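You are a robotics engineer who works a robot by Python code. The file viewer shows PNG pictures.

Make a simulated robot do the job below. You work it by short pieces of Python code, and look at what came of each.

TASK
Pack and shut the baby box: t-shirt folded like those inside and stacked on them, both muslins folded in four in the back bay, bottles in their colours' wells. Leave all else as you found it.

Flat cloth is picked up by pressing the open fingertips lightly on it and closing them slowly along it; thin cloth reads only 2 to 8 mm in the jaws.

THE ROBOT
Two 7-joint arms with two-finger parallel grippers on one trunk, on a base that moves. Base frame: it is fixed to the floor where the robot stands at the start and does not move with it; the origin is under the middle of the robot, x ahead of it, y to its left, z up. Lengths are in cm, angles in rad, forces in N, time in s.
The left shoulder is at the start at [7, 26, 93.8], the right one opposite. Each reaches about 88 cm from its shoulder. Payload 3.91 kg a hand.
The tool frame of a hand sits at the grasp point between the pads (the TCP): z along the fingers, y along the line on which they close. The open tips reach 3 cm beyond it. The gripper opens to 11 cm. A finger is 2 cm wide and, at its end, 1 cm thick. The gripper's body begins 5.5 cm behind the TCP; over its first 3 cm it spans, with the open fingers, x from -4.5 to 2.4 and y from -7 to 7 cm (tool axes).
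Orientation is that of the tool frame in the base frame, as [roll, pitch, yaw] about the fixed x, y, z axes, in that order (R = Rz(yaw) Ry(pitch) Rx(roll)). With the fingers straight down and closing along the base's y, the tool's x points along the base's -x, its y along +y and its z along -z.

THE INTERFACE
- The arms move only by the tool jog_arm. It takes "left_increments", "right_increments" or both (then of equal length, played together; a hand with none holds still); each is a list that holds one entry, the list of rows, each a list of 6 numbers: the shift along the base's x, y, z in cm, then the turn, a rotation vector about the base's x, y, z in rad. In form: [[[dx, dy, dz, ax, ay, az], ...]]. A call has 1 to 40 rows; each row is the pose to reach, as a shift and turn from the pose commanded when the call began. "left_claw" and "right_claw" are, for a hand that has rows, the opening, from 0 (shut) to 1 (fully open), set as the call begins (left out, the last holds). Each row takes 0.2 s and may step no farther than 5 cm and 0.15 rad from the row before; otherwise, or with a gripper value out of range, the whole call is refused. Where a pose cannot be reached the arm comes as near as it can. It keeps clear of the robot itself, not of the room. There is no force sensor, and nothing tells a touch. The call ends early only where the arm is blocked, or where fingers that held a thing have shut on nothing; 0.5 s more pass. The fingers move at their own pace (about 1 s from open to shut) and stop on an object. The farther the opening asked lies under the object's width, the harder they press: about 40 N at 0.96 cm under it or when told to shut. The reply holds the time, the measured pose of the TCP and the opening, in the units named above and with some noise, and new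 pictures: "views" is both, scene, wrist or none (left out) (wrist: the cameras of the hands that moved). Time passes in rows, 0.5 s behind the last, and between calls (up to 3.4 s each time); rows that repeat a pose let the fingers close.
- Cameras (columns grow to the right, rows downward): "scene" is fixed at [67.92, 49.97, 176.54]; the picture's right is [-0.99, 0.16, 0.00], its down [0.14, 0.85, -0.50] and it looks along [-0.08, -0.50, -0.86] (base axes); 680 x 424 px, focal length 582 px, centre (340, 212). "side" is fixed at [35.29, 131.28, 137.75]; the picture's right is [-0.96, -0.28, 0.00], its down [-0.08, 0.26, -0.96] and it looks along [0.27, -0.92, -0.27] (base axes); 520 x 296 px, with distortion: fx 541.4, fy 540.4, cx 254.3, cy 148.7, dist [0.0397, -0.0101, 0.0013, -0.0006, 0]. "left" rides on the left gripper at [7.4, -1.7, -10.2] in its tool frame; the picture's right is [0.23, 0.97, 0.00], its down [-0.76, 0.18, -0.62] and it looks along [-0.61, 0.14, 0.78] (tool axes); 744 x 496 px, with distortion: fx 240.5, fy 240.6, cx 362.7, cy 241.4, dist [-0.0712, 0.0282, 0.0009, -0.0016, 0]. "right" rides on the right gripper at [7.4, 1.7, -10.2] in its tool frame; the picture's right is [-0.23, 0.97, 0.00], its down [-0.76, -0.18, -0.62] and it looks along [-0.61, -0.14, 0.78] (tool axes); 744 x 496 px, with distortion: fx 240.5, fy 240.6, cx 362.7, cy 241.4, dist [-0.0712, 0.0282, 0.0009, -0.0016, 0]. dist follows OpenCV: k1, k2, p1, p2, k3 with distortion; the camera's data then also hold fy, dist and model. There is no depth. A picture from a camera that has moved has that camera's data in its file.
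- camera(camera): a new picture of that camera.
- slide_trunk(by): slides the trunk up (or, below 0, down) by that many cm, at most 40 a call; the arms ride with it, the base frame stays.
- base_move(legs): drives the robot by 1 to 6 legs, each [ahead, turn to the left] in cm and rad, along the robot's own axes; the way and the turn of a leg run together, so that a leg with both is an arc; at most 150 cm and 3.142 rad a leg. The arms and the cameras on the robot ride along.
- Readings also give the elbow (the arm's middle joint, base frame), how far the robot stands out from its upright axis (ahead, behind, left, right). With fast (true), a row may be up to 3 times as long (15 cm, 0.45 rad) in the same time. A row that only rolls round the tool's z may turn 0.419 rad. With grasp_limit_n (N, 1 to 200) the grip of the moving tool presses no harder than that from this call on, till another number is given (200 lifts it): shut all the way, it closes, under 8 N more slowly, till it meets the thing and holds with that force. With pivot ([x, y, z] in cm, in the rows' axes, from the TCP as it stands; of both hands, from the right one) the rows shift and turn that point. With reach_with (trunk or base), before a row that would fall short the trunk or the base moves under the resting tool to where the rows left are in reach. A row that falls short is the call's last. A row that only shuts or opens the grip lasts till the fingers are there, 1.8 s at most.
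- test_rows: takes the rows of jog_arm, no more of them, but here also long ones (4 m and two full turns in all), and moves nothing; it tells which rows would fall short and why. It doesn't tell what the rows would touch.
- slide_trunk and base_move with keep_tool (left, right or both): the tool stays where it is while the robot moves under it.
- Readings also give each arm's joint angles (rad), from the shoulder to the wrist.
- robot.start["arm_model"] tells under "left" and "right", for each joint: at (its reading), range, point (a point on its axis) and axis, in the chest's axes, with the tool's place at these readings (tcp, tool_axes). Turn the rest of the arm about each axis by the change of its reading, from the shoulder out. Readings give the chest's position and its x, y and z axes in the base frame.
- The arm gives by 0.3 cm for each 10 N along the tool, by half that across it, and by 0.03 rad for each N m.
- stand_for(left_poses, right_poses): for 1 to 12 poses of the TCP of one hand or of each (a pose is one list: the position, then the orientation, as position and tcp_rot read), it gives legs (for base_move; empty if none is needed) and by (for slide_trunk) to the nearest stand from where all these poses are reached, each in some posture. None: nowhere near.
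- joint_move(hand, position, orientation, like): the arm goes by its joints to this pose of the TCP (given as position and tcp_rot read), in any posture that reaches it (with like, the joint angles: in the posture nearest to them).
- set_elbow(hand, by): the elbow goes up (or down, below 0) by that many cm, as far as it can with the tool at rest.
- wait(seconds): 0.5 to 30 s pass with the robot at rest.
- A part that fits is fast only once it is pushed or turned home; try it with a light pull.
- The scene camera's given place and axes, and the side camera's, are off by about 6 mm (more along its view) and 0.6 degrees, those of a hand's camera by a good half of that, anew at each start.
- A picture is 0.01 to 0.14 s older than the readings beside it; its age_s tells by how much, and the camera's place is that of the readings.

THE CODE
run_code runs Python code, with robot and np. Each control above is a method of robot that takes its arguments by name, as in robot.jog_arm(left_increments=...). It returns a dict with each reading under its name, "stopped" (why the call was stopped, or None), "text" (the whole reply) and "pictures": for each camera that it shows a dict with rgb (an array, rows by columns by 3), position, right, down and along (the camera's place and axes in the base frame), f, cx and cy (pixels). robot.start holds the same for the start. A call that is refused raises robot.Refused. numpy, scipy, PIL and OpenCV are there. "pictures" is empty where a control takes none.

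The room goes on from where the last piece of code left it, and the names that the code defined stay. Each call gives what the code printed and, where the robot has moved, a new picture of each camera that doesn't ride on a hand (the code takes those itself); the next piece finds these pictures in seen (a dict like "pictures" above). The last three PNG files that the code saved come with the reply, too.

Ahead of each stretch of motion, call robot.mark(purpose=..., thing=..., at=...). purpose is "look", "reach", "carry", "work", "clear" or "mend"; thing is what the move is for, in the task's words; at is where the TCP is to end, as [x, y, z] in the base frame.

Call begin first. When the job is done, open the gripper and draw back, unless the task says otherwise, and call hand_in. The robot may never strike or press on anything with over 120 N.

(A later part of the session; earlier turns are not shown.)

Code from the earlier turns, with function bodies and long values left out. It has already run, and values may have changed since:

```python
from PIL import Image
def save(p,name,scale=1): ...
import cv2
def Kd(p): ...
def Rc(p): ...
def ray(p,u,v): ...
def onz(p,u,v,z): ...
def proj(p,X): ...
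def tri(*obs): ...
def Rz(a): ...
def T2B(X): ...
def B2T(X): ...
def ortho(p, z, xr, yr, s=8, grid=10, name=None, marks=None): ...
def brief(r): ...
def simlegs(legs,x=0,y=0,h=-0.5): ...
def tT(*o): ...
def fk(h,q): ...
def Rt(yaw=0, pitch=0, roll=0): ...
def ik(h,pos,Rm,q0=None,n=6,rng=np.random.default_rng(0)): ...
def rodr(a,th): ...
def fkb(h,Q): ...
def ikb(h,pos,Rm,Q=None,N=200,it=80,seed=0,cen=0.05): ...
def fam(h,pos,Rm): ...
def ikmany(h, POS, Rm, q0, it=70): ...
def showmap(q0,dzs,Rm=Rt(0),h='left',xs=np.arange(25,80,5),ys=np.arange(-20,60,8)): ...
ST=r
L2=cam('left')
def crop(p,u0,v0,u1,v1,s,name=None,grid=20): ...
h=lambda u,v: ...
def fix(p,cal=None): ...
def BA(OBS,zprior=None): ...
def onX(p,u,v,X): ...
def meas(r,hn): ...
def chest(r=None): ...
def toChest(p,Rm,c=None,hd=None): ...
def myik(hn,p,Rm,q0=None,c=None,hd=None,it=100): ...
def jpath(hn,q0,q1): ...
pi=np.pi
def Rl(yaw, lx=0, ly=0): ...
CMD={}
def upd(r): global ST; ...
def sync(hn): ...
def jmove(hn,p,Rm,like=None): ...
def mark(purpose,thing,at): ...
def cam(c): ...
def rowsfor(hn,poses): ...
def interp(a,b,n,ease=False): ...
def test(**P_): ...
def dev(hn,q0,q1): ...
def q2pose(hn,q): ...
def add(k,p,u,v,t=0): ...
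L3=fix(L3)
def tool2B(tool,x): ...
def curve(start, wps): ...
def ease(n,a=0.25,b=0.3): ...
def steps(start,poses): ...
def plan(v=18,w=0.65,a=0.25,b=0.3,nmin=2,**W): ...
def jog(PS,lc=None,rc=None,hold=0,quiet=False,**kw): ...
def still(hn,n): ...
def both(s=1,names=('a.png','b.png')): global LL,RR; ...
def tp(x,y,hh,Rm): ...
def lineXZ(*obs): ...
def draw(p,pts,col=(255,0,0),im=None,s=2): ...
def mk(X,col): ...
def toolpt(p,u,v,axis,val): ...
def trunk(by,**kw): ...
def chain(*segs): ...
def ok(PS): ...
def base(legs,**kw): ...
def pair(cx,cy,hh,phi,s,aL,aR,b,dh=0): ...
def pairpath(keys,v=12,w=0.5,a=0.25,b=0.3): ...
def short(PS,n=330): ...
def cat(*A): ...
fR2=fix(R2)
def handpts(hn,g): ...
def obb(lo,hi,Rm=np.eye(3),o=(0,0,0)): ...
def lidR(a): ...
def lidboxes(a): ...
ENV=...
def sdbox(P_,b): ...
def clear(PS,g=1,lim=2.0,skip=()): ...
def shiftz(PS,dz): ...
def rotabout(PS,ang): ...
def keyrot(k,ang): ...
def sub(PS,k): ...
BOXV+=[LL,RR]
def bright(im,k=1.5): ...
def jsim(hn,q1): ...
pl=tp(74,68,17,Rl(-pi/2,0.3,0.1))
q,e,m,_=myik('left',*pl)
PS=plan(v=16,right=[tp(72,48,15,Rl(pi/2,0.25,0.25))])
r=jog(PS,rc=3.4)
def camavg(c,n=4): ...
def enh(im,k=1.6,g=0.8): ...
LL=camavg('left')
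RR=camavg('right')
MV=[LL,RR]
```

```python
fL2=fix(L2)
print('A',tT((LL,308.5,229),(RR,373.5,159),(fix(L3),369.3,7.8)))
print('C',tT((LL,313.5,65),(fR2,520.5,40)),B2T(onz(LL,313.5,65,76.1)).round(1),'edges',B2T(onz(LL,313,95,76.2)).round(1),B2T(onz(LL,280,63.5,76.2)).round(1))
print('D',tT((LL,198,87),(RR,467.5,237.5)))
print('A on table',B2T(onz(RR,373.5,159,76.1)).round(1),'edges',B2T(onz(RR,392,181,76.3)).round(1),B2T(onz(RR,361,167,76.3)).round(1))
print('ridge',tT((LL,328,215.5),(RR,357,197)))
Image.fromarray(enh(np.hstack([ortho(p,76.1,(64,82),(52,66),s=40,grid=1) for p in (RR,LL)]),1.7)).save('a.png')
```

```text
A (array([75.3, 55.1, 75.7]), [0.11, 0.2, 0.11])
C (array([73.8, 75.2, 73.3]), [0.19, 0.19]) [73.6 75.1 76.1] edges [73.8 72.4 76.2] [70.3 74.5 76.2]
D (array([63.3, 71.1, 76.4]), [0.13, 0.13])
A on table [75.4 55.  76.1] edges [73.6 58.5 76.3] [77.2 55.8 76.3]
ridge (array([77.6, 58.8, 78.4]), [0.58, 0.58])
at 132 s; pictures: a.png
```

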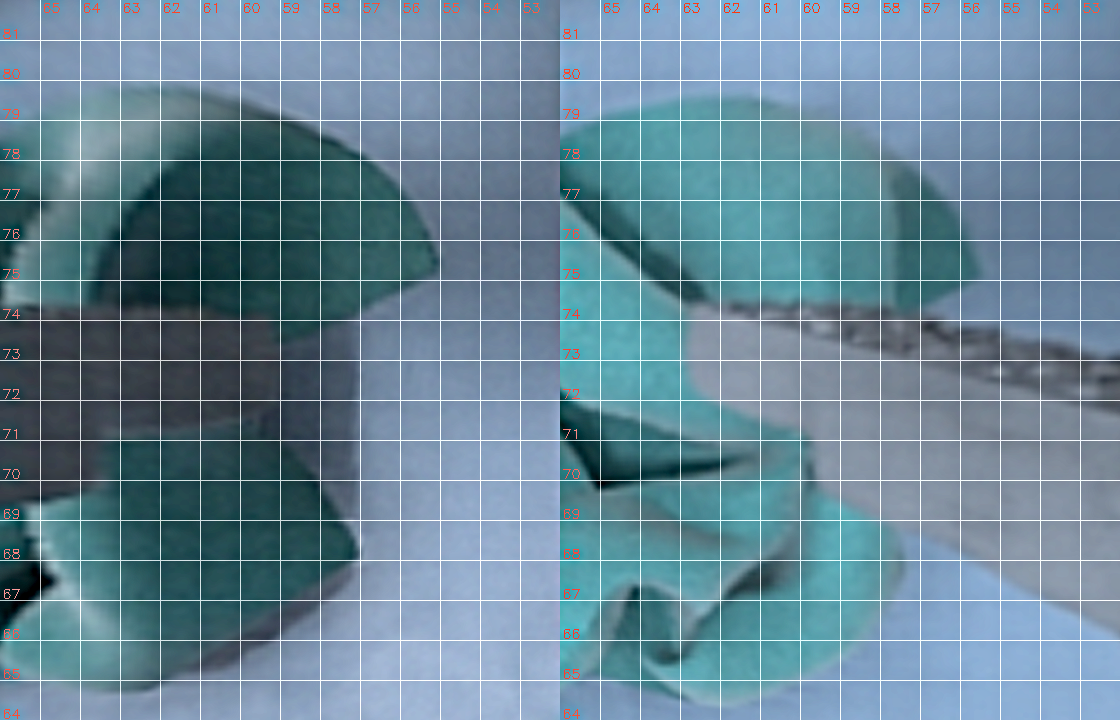

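```python
ENV.pop('teal');ENV['blue']=obb((66.4,75.6,76),(70.3,79.6,82.6));ENV['bluecap']=obb((67.1,76.4,82),(69.6,78.9,85))
def uv(a): return np.array([np.cos(a),np.sin(a)])
def Rp(yaw,pitch=0): return Rt(yaw,pitch)   # pitch>0: wrist toward the camera's side
def pinchpose(xy,hh,yaw,pitch=0): return tp(xy[0],xy[1],hh+0.93*abs(np.sin(pitch)),Rt(yaw,pitch))
A_=np.array([75.4,55.05])+2.95*uv(np.radians(71));yA=np.radians(71)
C_=np.array([73.6,75.1])+2.9*uv(np.radians(232));yC=np.radians(-38)
pr=pinchpose(A_,-0.3,yA,0.22);pl=pinchpose(C_,-0.3,yC,-0.1)
PS=plan(v=14,b=0.45,left=[pinchpose(C_,8,yC,-0.05),pl],right=[pinchpose(A_-0.8*uv(yA),5,yA,0.25),pr])
print(short(PS));clear(PS,{'left':3.2,'right':2.8},lim=3)
```

```text
every row is in reach
clear: {('left', 'blue'): (2.0, 11.0, (0.6, 2.0, 2.6)), ('left', 'bluecap'): (2.6, 18.0, (2.2, 2.5, -5.7))}
at 132 s; pictures: scene, side
```

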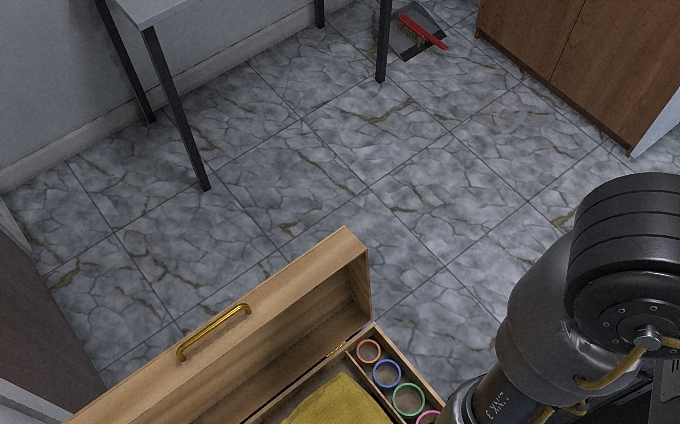

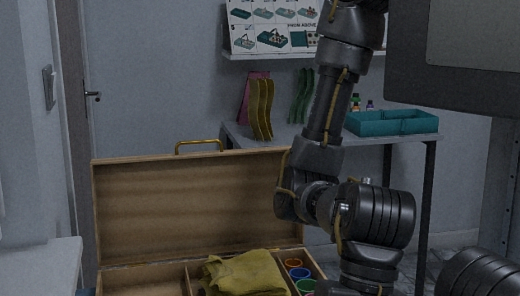

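```python
mark('reach','teal muslin corners',pl[0])
r=jog(PS,lc=3.2,rc=2.8)
both()
```

```text
left at [72.09 72.6  79.21] err [ 0.04 -0.03  0.23] [ 0.002 -0.004  0.   ] gap 3.01 q [ 0.37 -0.04 -0.29  1.05  0.15 -1.47 -1.07]
right at [76.16 57.23 79.25] err [0.01 0.01 0.22] [ 0.003  0.    -0.002] gap 2.82 q [ 0.35 -0.13 -0.66  1.06 -0.32 -1.17  0.28]
chest z 139.83 t 137.1
at 137 s; pictures: scene, side, a.png, b.png
```

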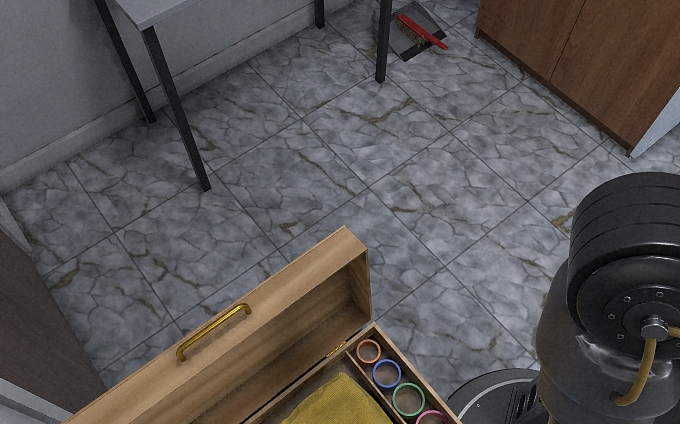

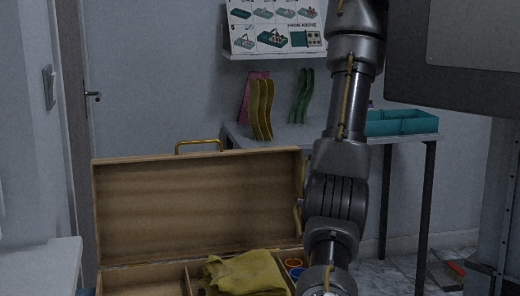

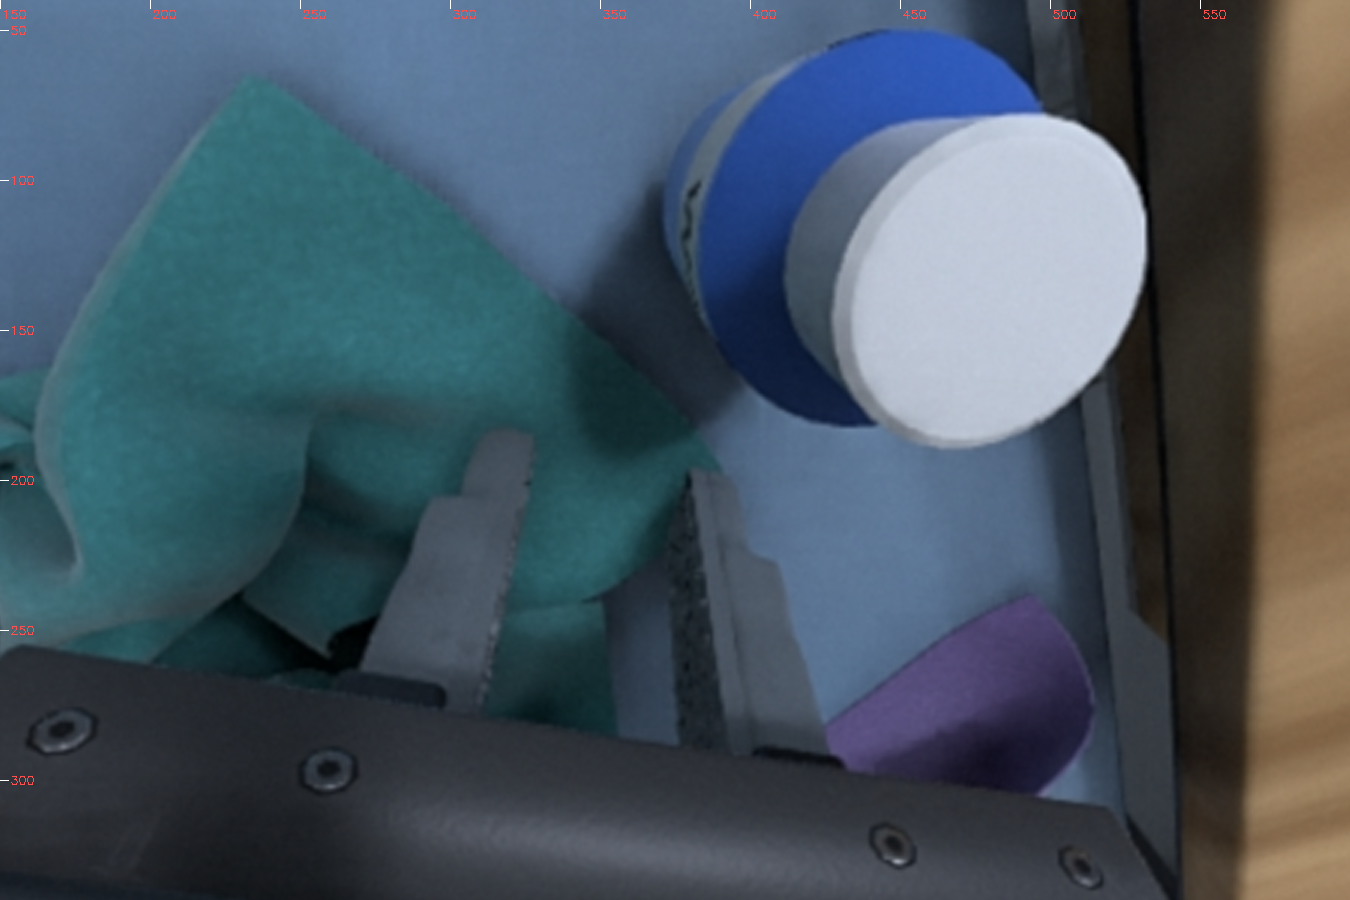

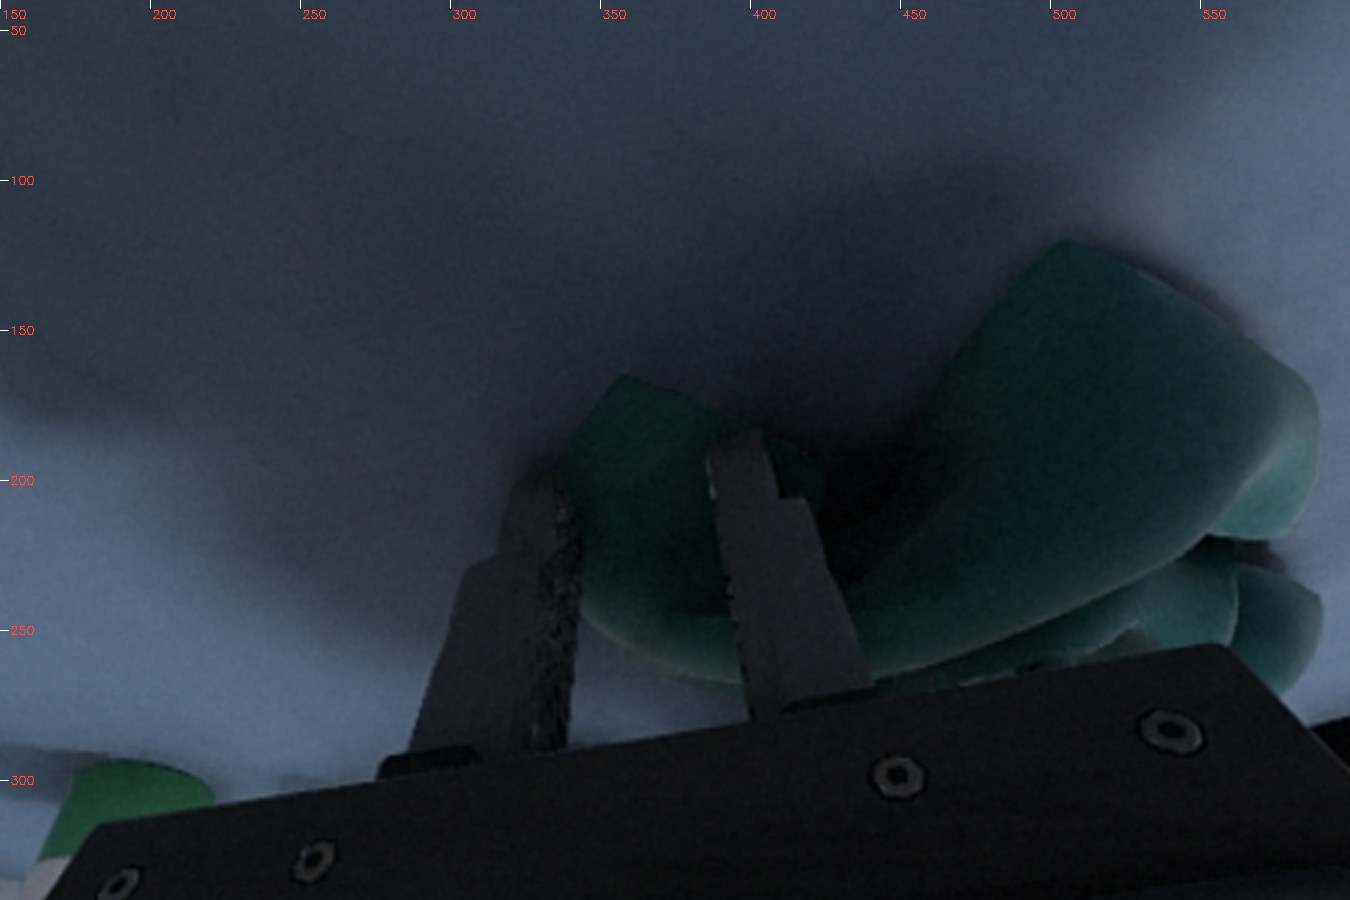

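```python
import inspect
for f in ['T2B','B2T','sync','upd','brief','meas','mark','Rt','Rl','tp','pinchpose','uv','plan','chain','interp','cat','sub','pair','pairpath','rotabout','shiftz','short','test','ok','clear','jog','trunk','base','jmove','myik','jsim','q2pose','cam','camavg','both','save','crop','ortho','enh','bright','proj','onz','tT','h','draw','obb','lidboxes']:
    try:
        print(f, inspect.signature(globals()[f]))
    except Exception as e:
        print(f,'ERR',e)
print({k:(np.round(v[0],2)) for k,v in CMD.items()})
print(ENV.keys() if hasattr(ENV,'keys') else ENV)
both(0)
save(LL,'a.png') if False else None
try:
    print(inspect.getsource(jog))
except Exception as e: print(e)
```

```text
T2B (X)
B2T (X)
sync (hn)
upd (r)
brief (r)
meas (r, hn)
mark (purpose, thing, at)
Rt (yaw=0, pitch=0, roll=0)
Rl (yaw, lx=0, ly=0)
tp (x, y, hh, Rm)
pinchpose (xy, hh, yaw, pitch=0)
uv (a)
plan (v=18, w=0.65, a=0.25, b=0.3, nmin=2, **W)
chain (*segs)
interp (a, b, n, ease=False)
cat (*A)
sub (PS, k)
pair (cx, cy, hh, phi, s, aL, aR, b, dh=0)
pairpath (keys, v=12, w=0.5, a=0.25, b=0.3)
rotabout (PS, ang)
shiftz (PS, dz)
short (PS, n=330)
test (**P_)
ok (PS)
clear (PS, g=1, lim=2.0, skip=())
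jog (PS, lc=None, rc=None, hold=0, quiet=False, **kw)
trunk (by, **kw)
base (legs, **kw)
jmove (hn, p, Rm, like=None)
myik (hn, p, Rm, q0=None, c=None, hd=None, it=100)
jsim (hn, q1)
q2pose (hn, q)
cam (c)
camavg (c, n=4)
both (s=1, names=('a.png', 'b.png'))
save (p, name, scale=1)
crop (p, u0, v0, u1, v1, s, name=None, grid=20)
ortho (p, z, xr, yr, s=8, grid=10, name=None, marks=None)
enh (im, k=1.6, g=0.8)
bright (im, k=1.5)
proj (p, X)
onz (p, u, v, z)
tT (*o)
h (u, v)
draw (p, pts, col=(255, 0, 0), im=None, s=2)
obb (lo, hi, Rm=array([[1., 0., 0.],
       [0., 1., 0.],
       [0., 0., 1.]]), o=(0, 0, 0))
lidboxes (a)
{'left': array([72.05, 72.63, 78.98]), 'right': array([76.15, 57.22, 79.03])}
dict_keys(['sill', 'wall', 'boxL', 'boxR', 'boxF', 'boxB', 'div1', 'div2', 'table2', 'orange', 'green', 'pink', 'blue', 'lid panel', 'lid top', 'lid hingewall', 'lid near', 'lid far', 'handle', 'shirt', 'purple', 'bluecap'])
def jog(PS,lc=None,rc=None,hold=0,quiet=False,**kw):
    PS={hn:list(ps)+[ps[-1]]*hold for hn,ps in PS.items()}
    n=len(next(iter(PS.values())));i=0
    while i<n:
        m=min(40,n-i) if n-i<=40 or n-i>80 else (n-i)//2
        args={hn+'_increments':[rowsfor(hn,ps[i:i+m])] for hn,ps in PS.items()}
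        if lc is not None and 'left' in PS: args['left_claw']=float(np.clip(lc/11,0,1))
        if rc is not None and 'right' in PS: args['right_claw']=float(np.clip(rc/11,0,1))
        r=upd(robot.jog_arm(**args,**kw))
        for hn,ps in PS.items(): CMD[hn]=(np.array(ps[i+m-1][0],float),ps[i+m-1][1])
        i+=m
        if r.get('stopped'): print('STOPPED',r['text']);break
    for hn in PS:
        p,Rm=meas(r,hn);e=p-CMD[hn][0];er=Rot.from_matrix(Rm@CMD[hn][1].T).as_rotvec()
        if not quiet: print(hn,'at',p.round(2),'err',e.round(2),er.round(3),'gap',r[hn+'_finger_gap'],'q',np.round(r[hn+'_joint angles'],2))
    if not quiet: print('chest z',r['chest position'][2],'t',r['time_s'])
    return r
at 137 s; pictures: none, as the robot has not moved
```

```python
both(1)
```

```text
at 137 s; pictures: a.png, b.png
```

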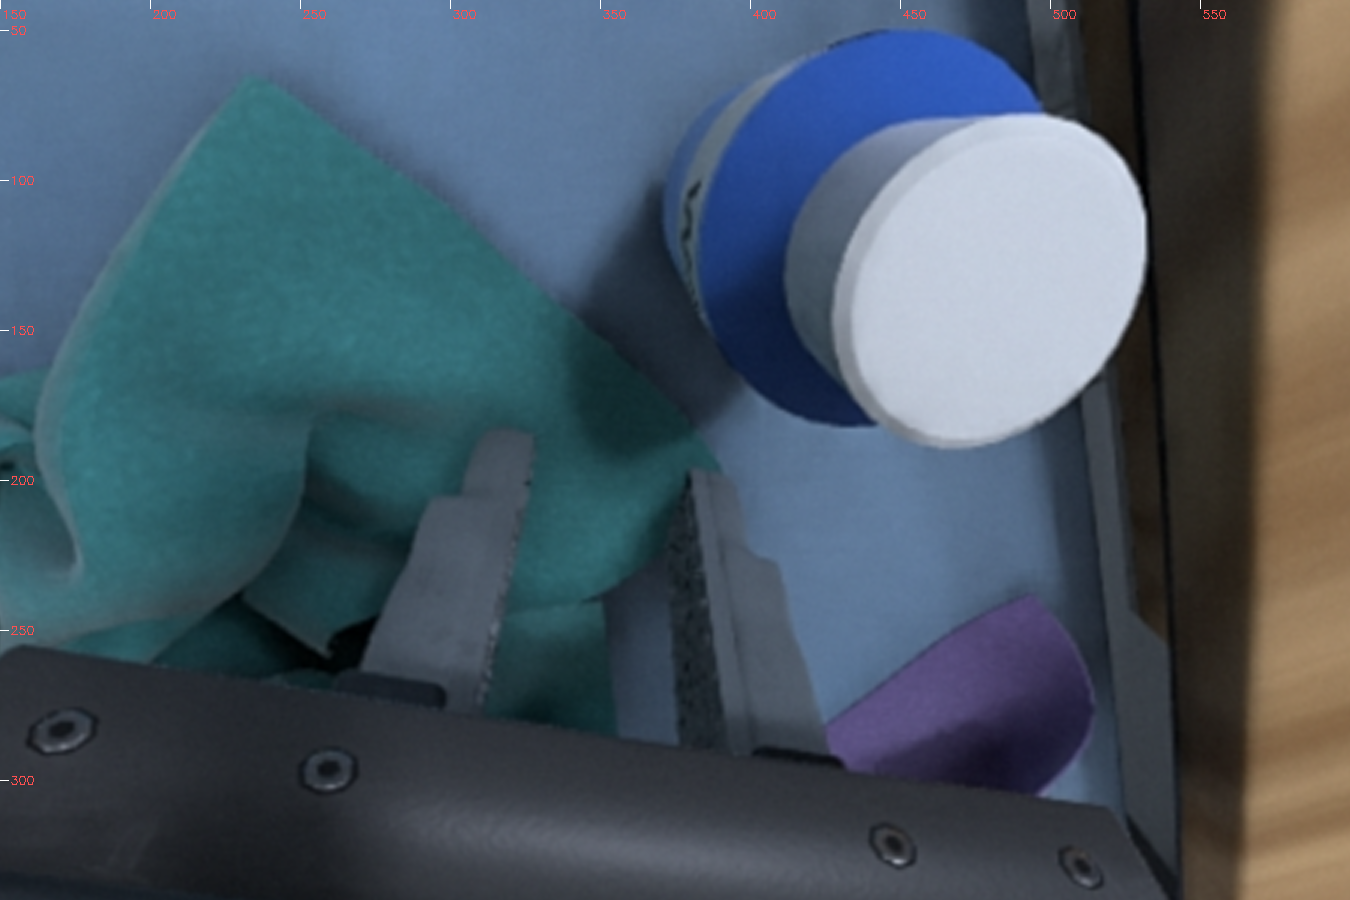

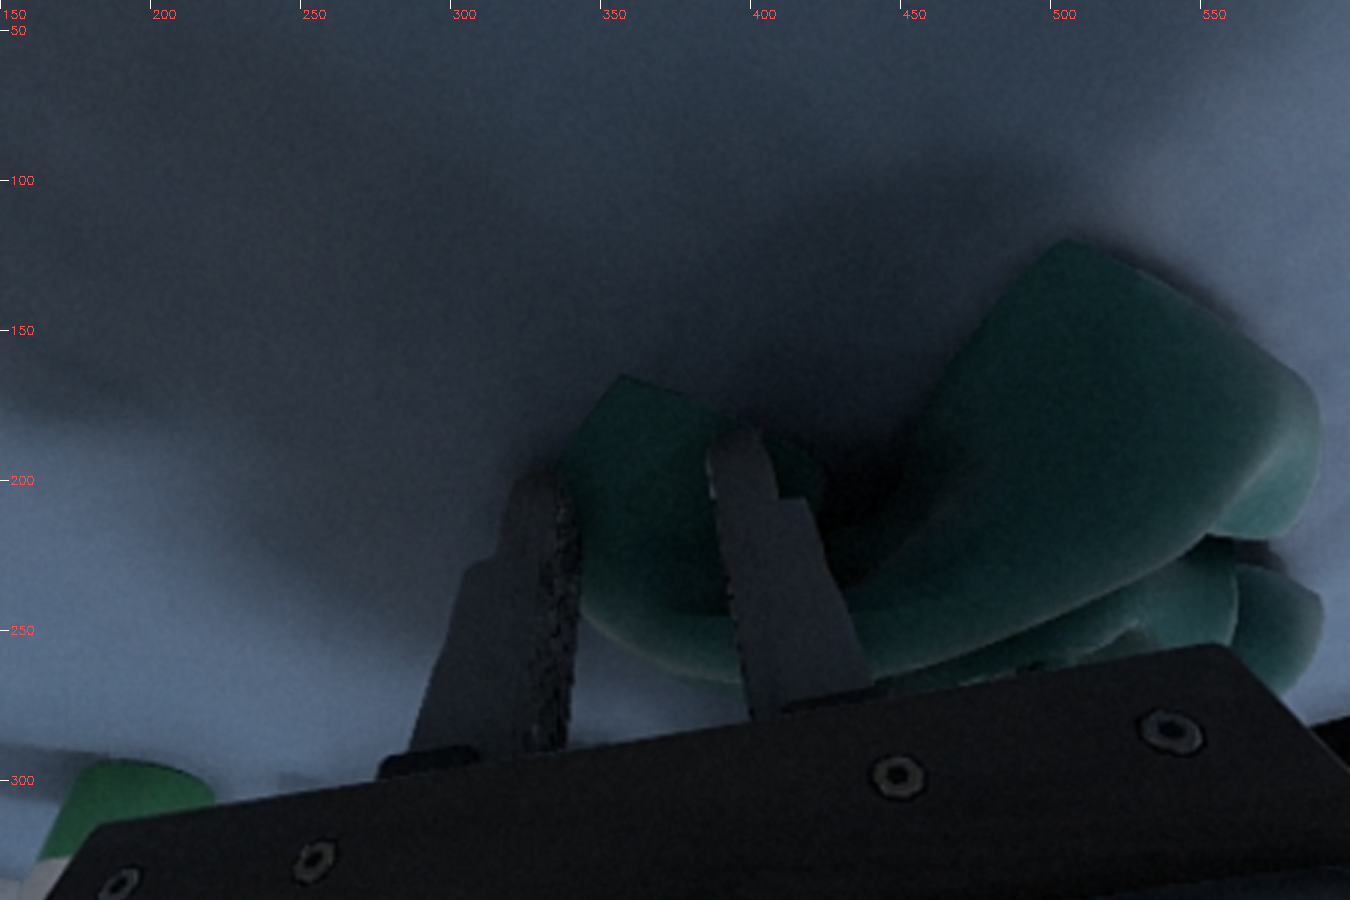

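```python
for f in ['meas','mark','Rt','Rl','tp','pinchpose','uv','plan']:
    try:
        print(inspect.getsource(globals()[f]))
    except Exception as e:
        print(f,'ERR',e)
print(type(MV), len(MV), [ (k,np.round(B2T(np.array(v['position'])),1)) for k,v in MV.items()] if isinstance(MV,dict) else [np.round(B2T(np.array(v['position'])),1) for v in MV])
```

```text
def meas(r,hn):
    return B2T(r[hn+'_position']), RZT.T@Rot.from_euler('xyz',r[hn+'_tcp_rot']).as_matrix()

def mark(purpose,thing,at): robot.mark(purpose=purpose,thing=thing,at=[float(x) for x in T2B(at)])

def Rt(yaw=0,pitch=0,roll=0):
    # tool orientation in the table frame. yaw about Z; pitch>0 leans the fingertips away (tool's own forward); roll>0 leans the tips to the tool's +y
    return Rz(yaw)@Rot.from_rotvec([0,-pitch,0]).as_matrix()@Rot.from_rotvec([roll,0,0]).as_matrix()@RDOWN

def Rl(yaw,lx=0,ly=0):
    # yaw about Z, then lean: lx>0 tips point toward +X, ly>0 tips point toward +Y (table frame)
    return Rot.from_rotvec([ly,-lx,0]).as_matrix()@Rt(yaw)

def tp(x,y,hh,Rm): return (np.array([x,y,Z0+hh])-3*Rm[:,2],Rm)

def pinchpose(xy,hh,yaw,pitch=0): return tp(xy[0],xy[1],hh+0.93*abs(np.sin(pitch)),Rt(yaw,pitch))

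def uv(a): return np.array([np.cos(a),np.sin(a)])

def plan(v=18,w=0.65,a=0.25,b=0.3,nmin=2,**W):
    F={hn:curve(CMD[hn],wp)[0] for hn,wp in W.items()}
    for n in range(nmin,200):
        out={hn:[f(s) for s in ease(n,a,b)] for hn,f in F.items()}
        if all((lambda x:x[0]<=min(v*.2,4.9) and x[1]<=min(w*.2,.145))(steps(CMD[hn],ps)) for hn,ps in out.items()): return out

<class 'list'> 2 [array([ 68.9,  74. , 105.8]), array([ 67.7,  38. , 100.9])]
at 137 s; pictures: none, as the robot has not moved
```

```python
a=enh(ortho(MV[0],76.6,(56,102),(48,86),s=22,grid=5))
Image.fromarray(a).save('a.png')
b=enh(ortho(MV[1],76.6,(56,102),(48,86),s=22,grid=5))
Image.fromarray(b).save('b.png')
save(MV[0],'c.png',2)
```

```text
at 137 s; pictures: a.png, b.png, c.png
```

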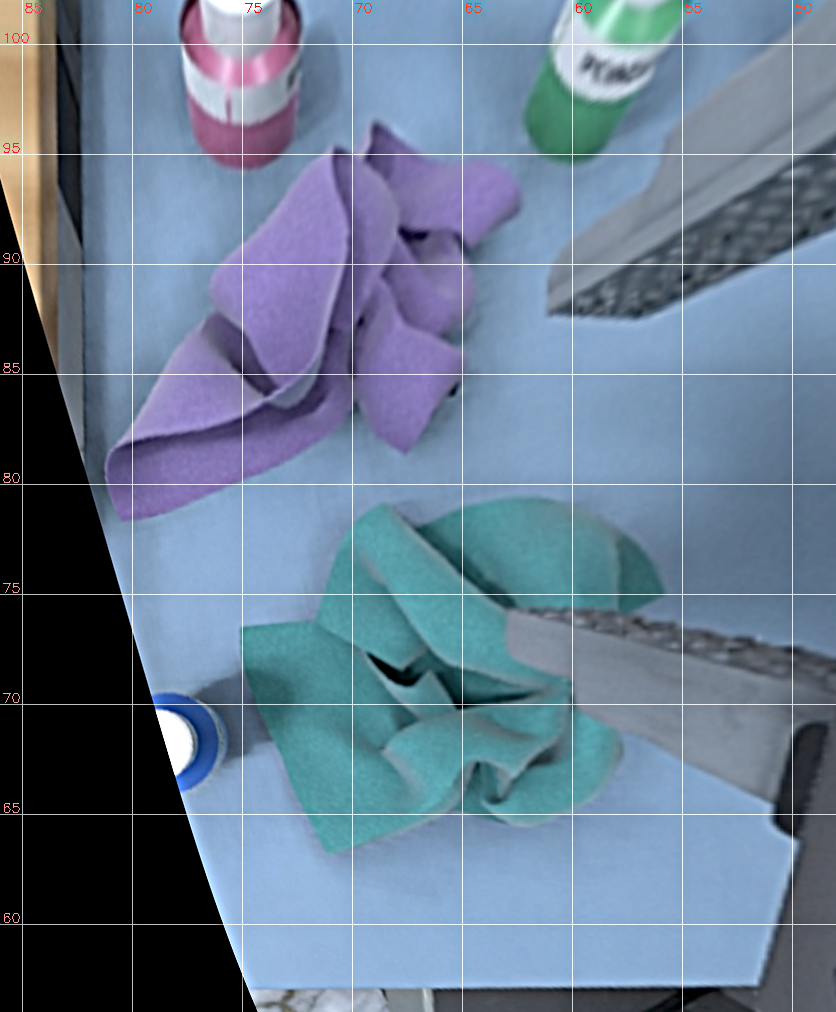

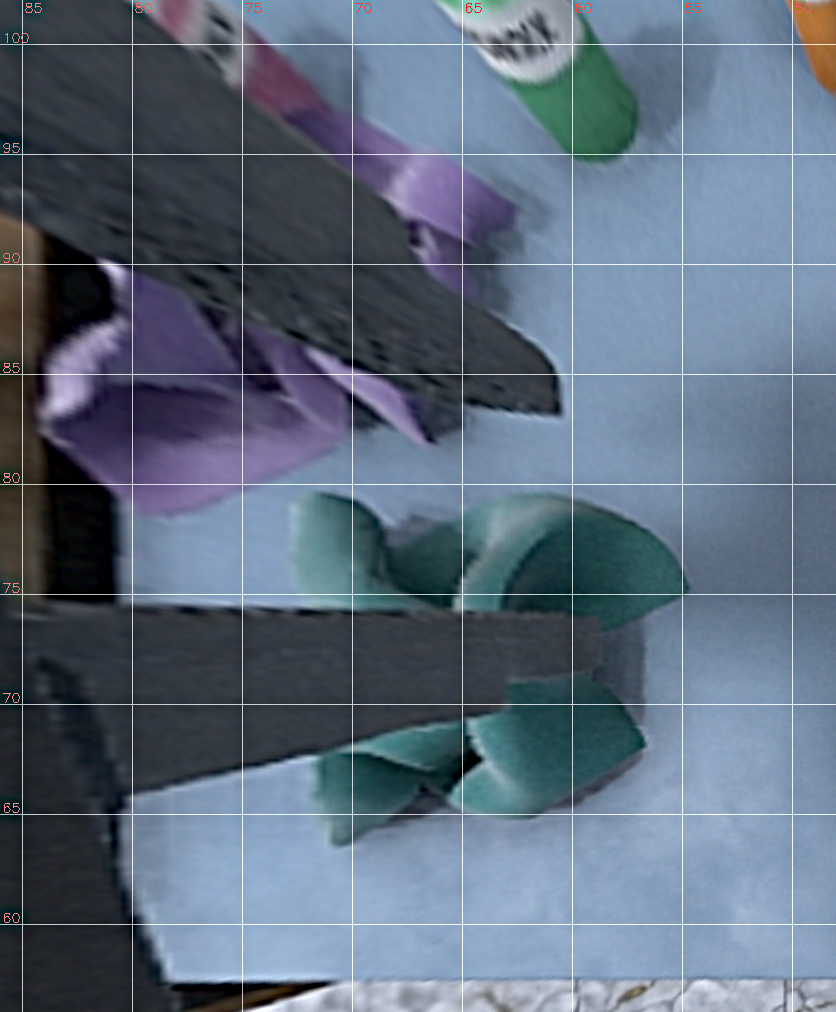

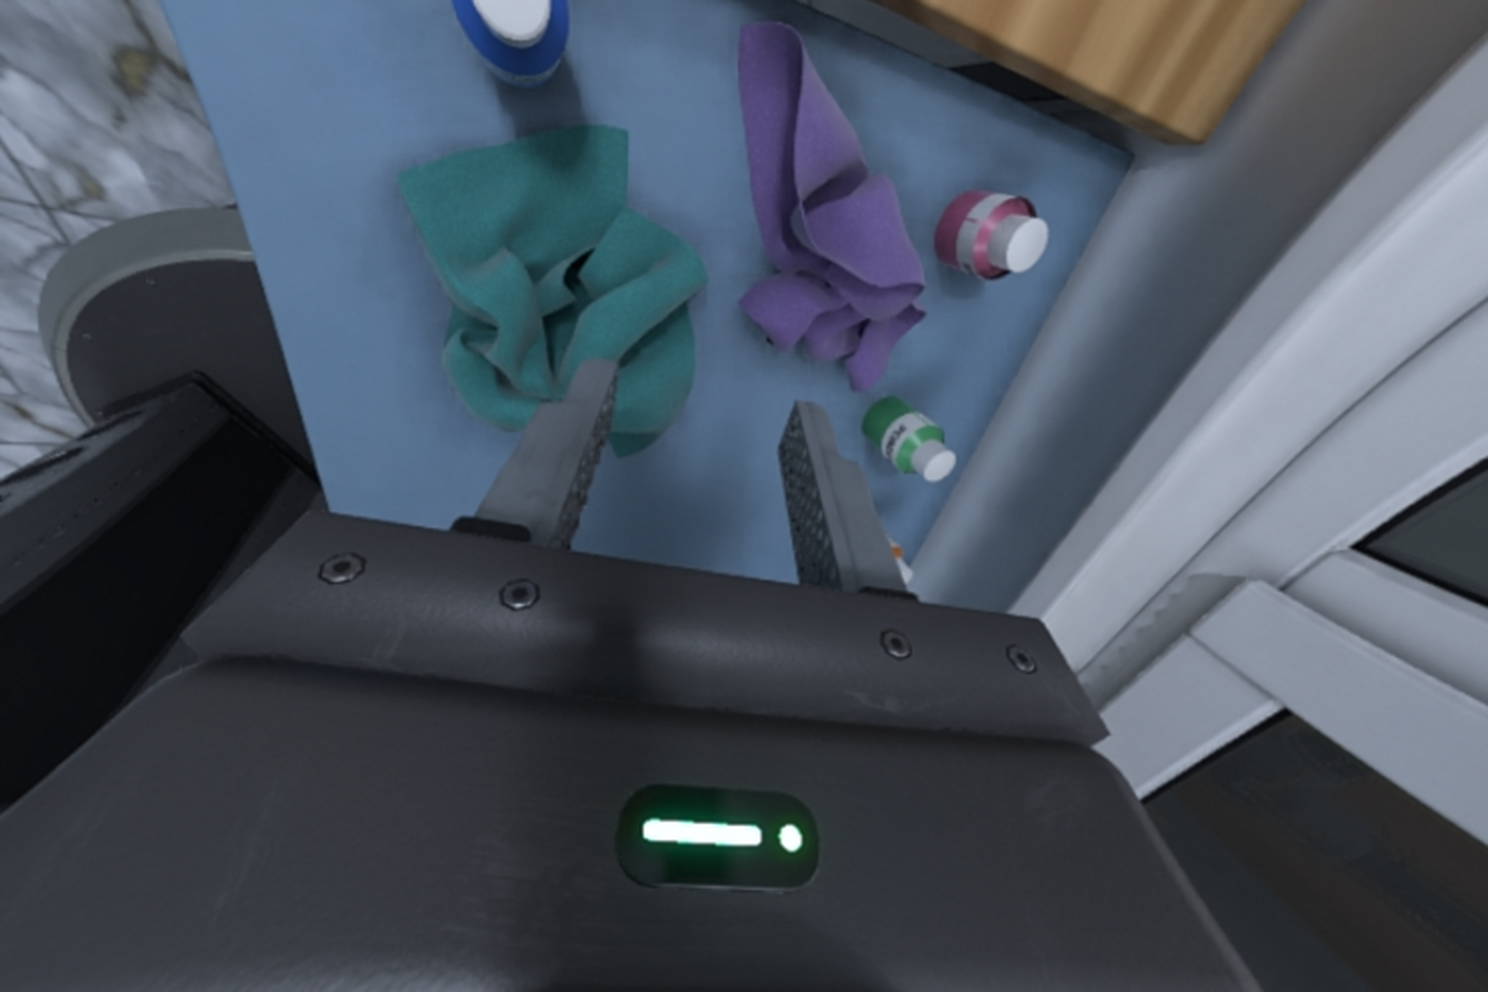

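```python
def tipsq(hn,pose=None,gap=None):
    p,Rm=pose if pose is not None else meas(ST,hn)
    g=ST[hn+'_finger_gap'] if gap is None else gap
    out=[]
    for sg in (1,-1):
        out.append(np.array([p+Rm@np.array([x,sg*y,3]) for x,y in ((1,g/2),(1,g/2+1),(-1,g/2+1),(-1,g/2))]))
    return out
def over(im,polys,xr,yr,s,col=(255,255,0)):
    for P in polys:
        q=np.array([[(yr[1]-a[1])*s,(xr[1]-a[0])*s] for a in P]).round().astype(np.int32)
        cv2.polylines(im,[q],True,col,1)
    return im
LA=camavg('left');RA=camavg('right')
xr,yr=(60,80),(62,80)
im=over(enh(ortho(LA,76.2,xr,yr,s=50,grid=2)),tipsq('left'),xr,yr,50);Image.fromarray(im).save('a.png')
xr,yr=(62,82),(50,68)
im=over(enh(ortho(RA,76.2,xr,yr,s=50,grid=2),k=3),tipsq('right'),xr,yr,50);Image.fromarray(im).save('b.png')
Image.fromarray(enh(np.asarray(cv2.resize(LA['rgb'],None,fx=2,fy=2,interpolation=cv2.INTER_CUBIC)))).save('c.png')
```

```text
at 137 s; pictures: a.png, b.png, c.png
```

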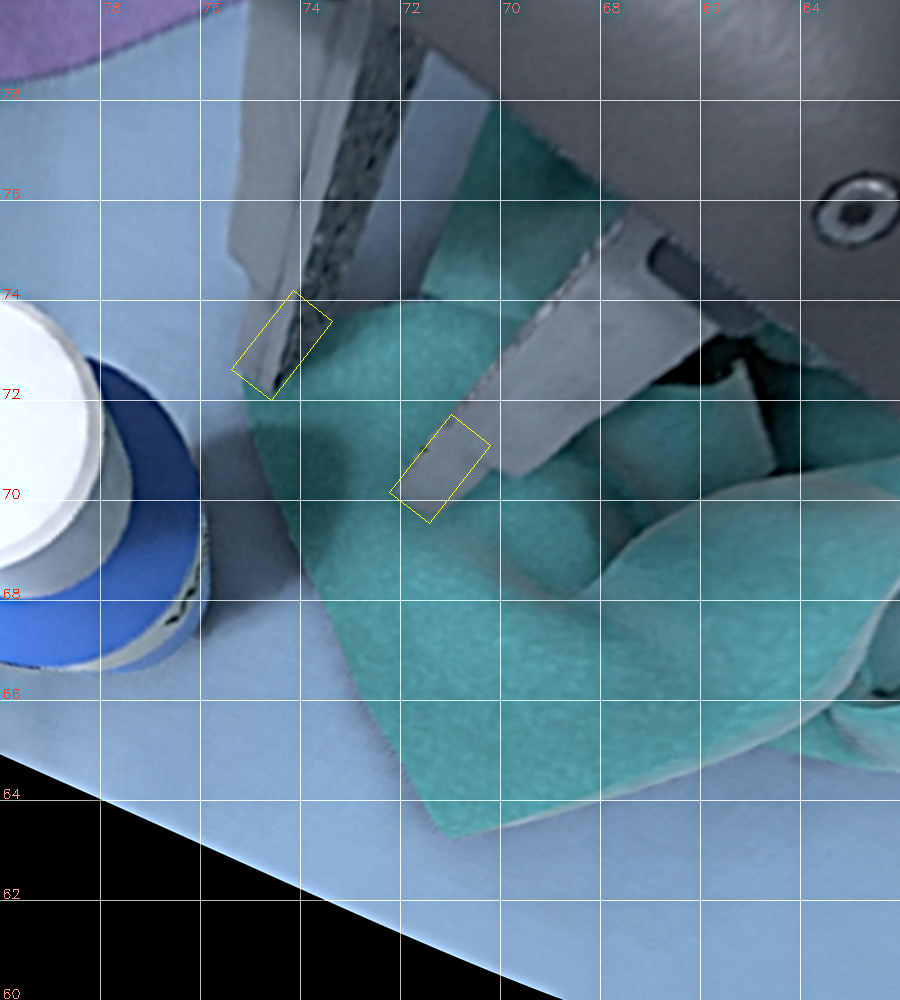

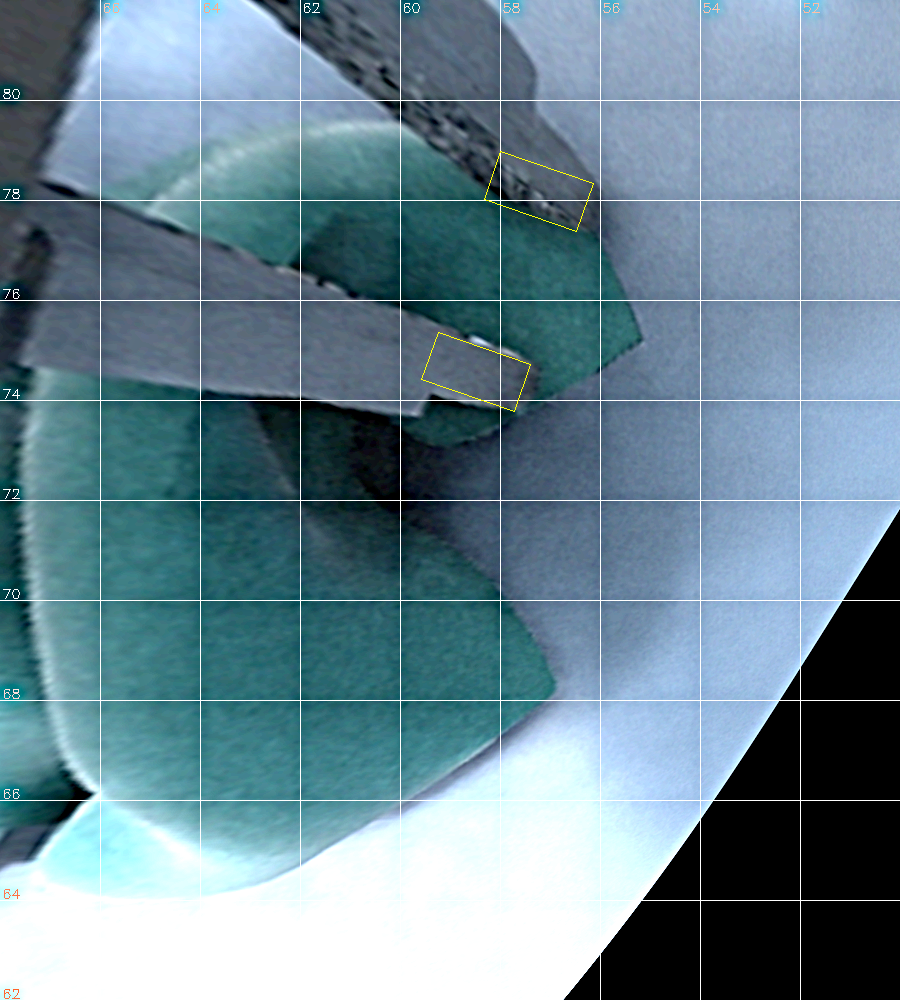

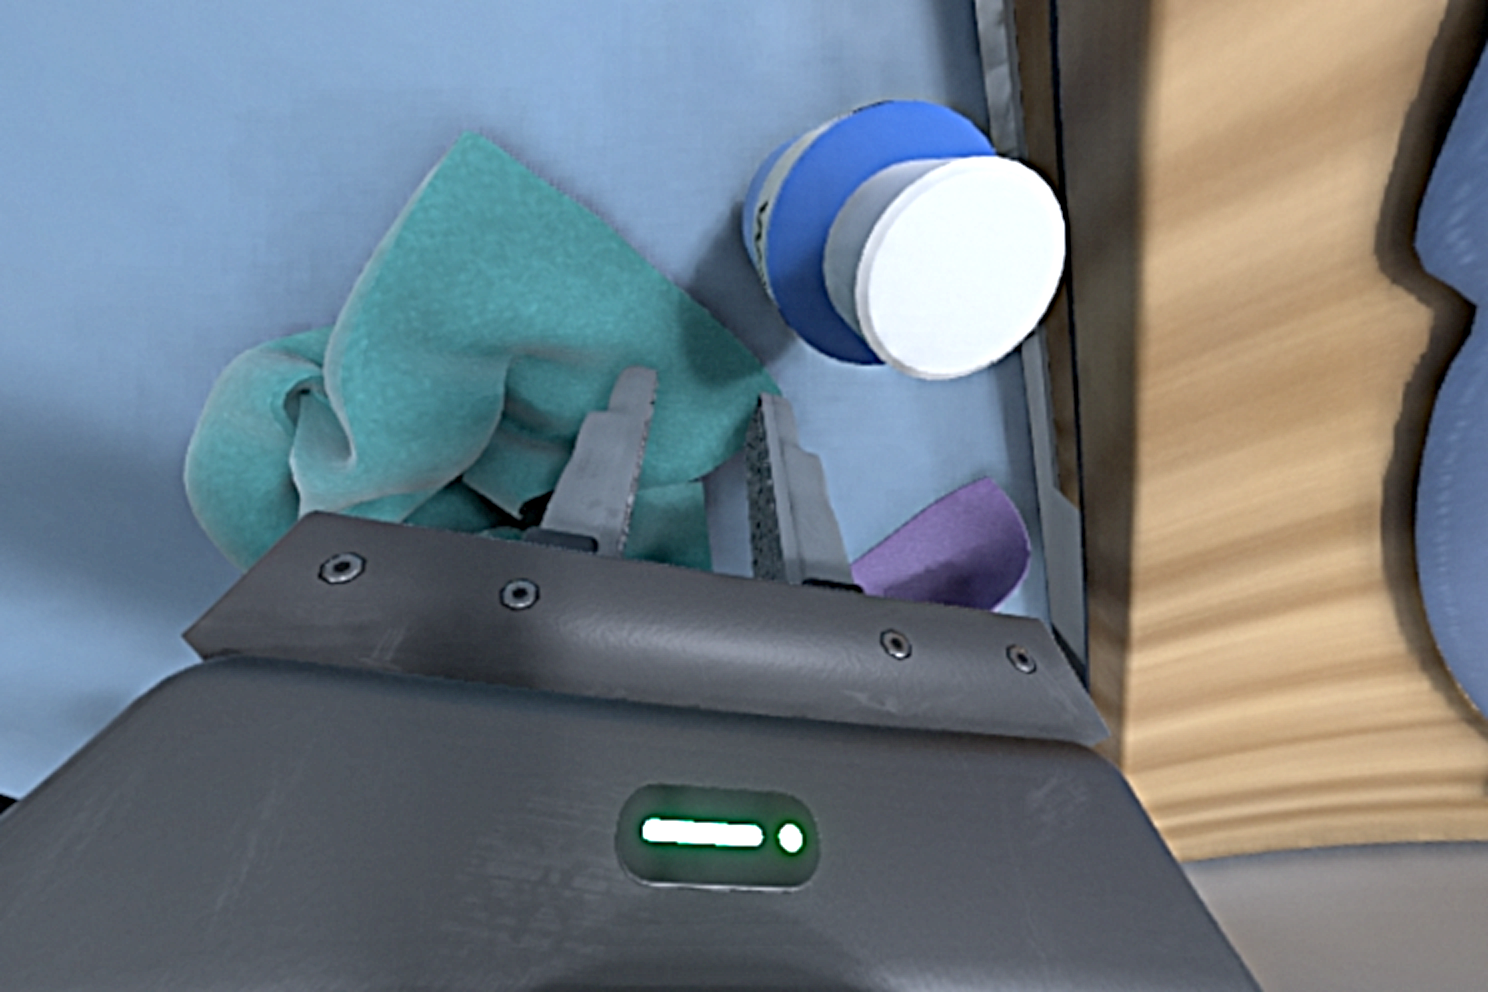

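```python
mark('work','teal muslin: pinch two corners',CMD['left'][0])
r=jog({'left':[CMD['left']]*12,'right':[CMD['right']]*12},lc=0,rc=0,grasp_limit_n=7.5)
both(1)
```

```text
left at [72.14 72.63 79.22] err [0.09 0.   0.24] [ 0.002 -0.007  0.004] gap 0.0 q [ 0.38 -0.04 -0.29  1.04  0.15 -1.47 -1.06]
right at [76.15 57.26 79.25] err [0.01 0.04 0.22] [0.002 0.005 0.002] gap 0.19 q [ 0.35 -0.14 -0.65  1.05 -0.33 -1.18  0.28]
chest z 139.83 t 141.4
at 141 s; pictures: scene, side, a.png, b.png
```

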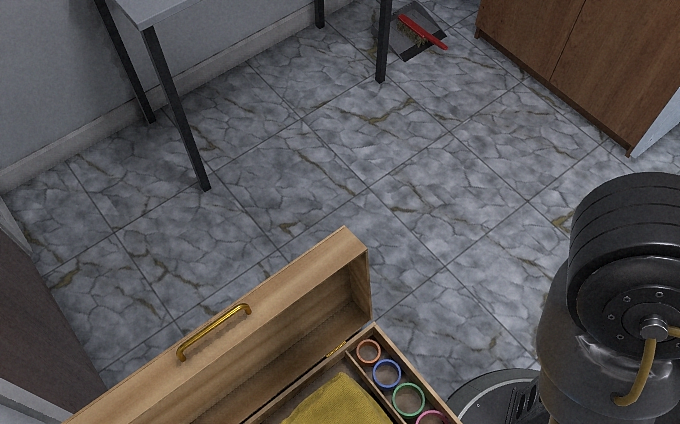

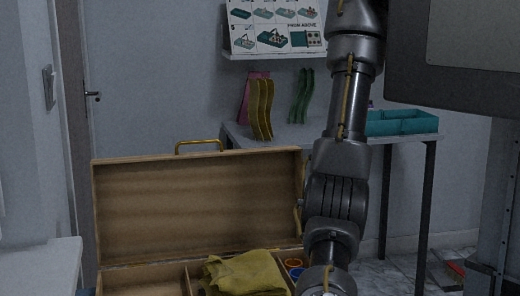

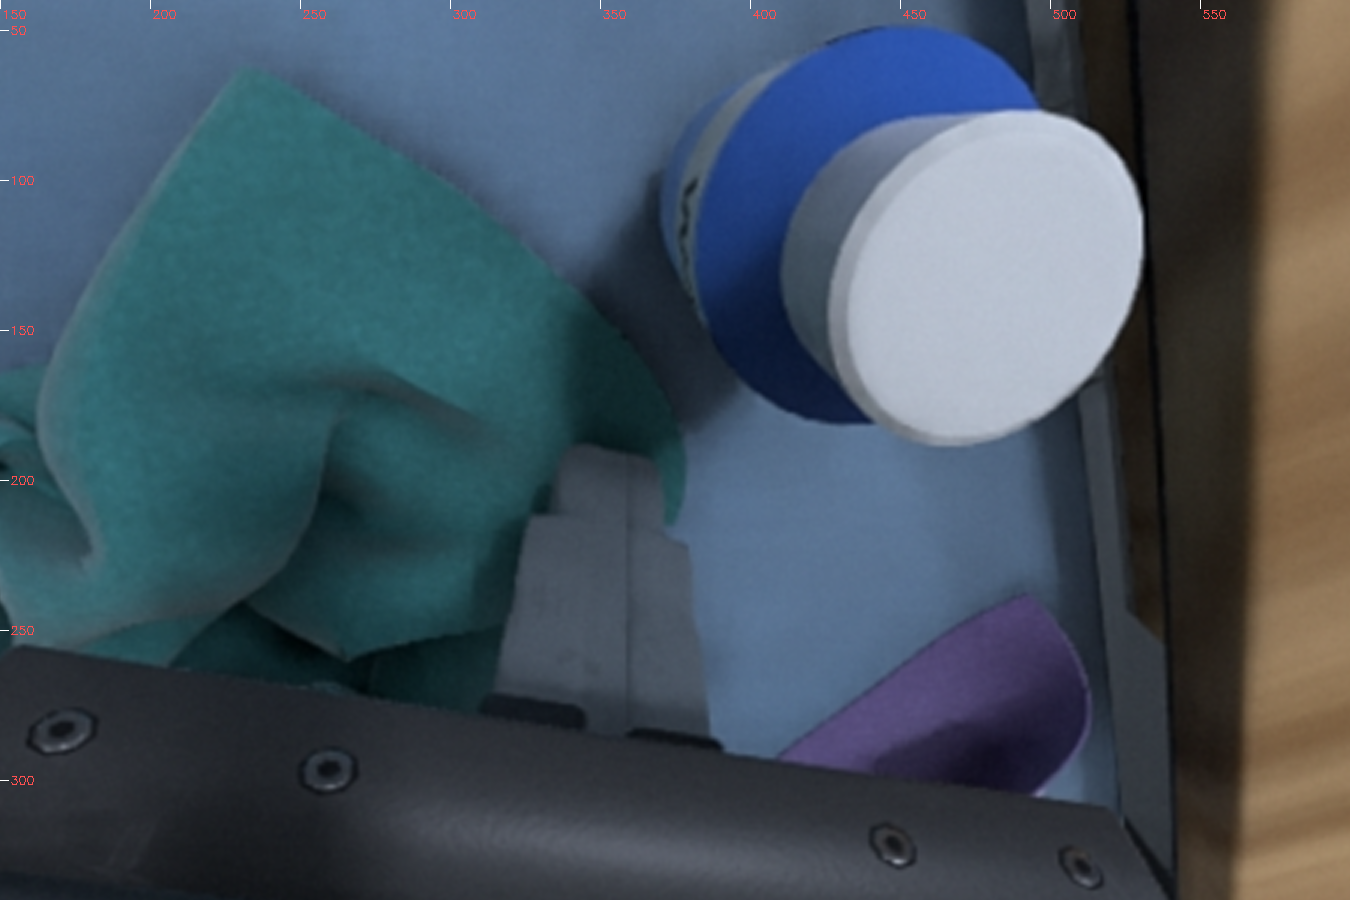

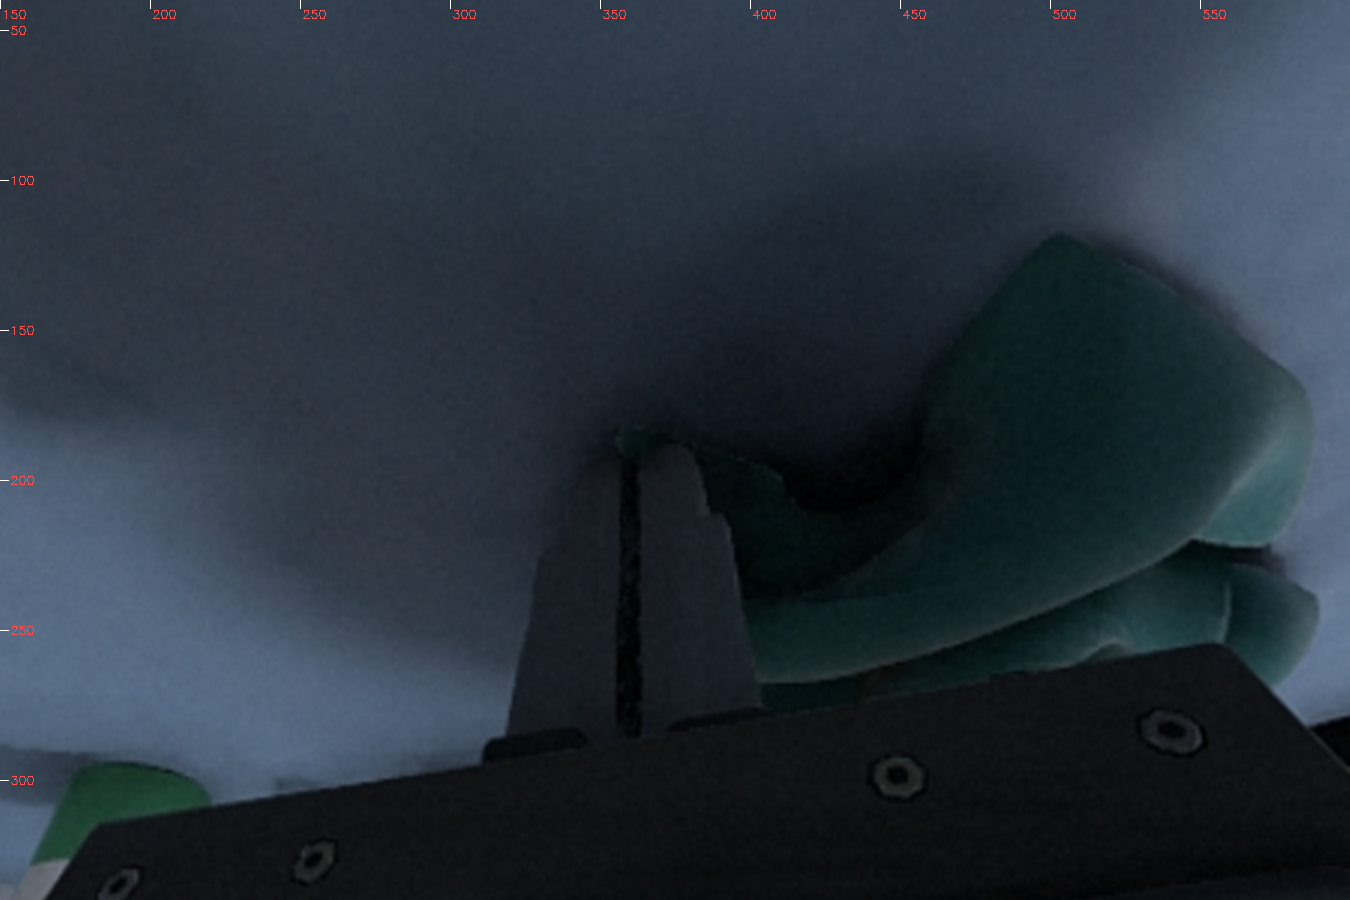

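```python
p,Rm=CMD['left']
tgt=pinchpose((71.0,72.3),1.6,np.radians(-45),0.0)
PS=plan(v=8,left=[(p+np.array([0,0,1.0]),Rm),tgt])
clear(PS,g=3.4,skip=('bluecap',))
print(short(PS),len(PS['left']))
mark('mend','teal muslin: pinch the left corner again',tgt[0])
PS1={'left':PS['left'][:2]};PS2={'left':PS['left'][2:]}
print([np.round(a[0],2) for a in PS['left']])
```

```text
clear: {('left', 'blue'): (1.8, 2.0, (0.6, 2.6, -1.0))}
every row is in reach 2
[array([71.9 , 72.58, 80.4 ]), array([71. , 72.3, 80.8])]
at 141 s; pictures: scene, side
```

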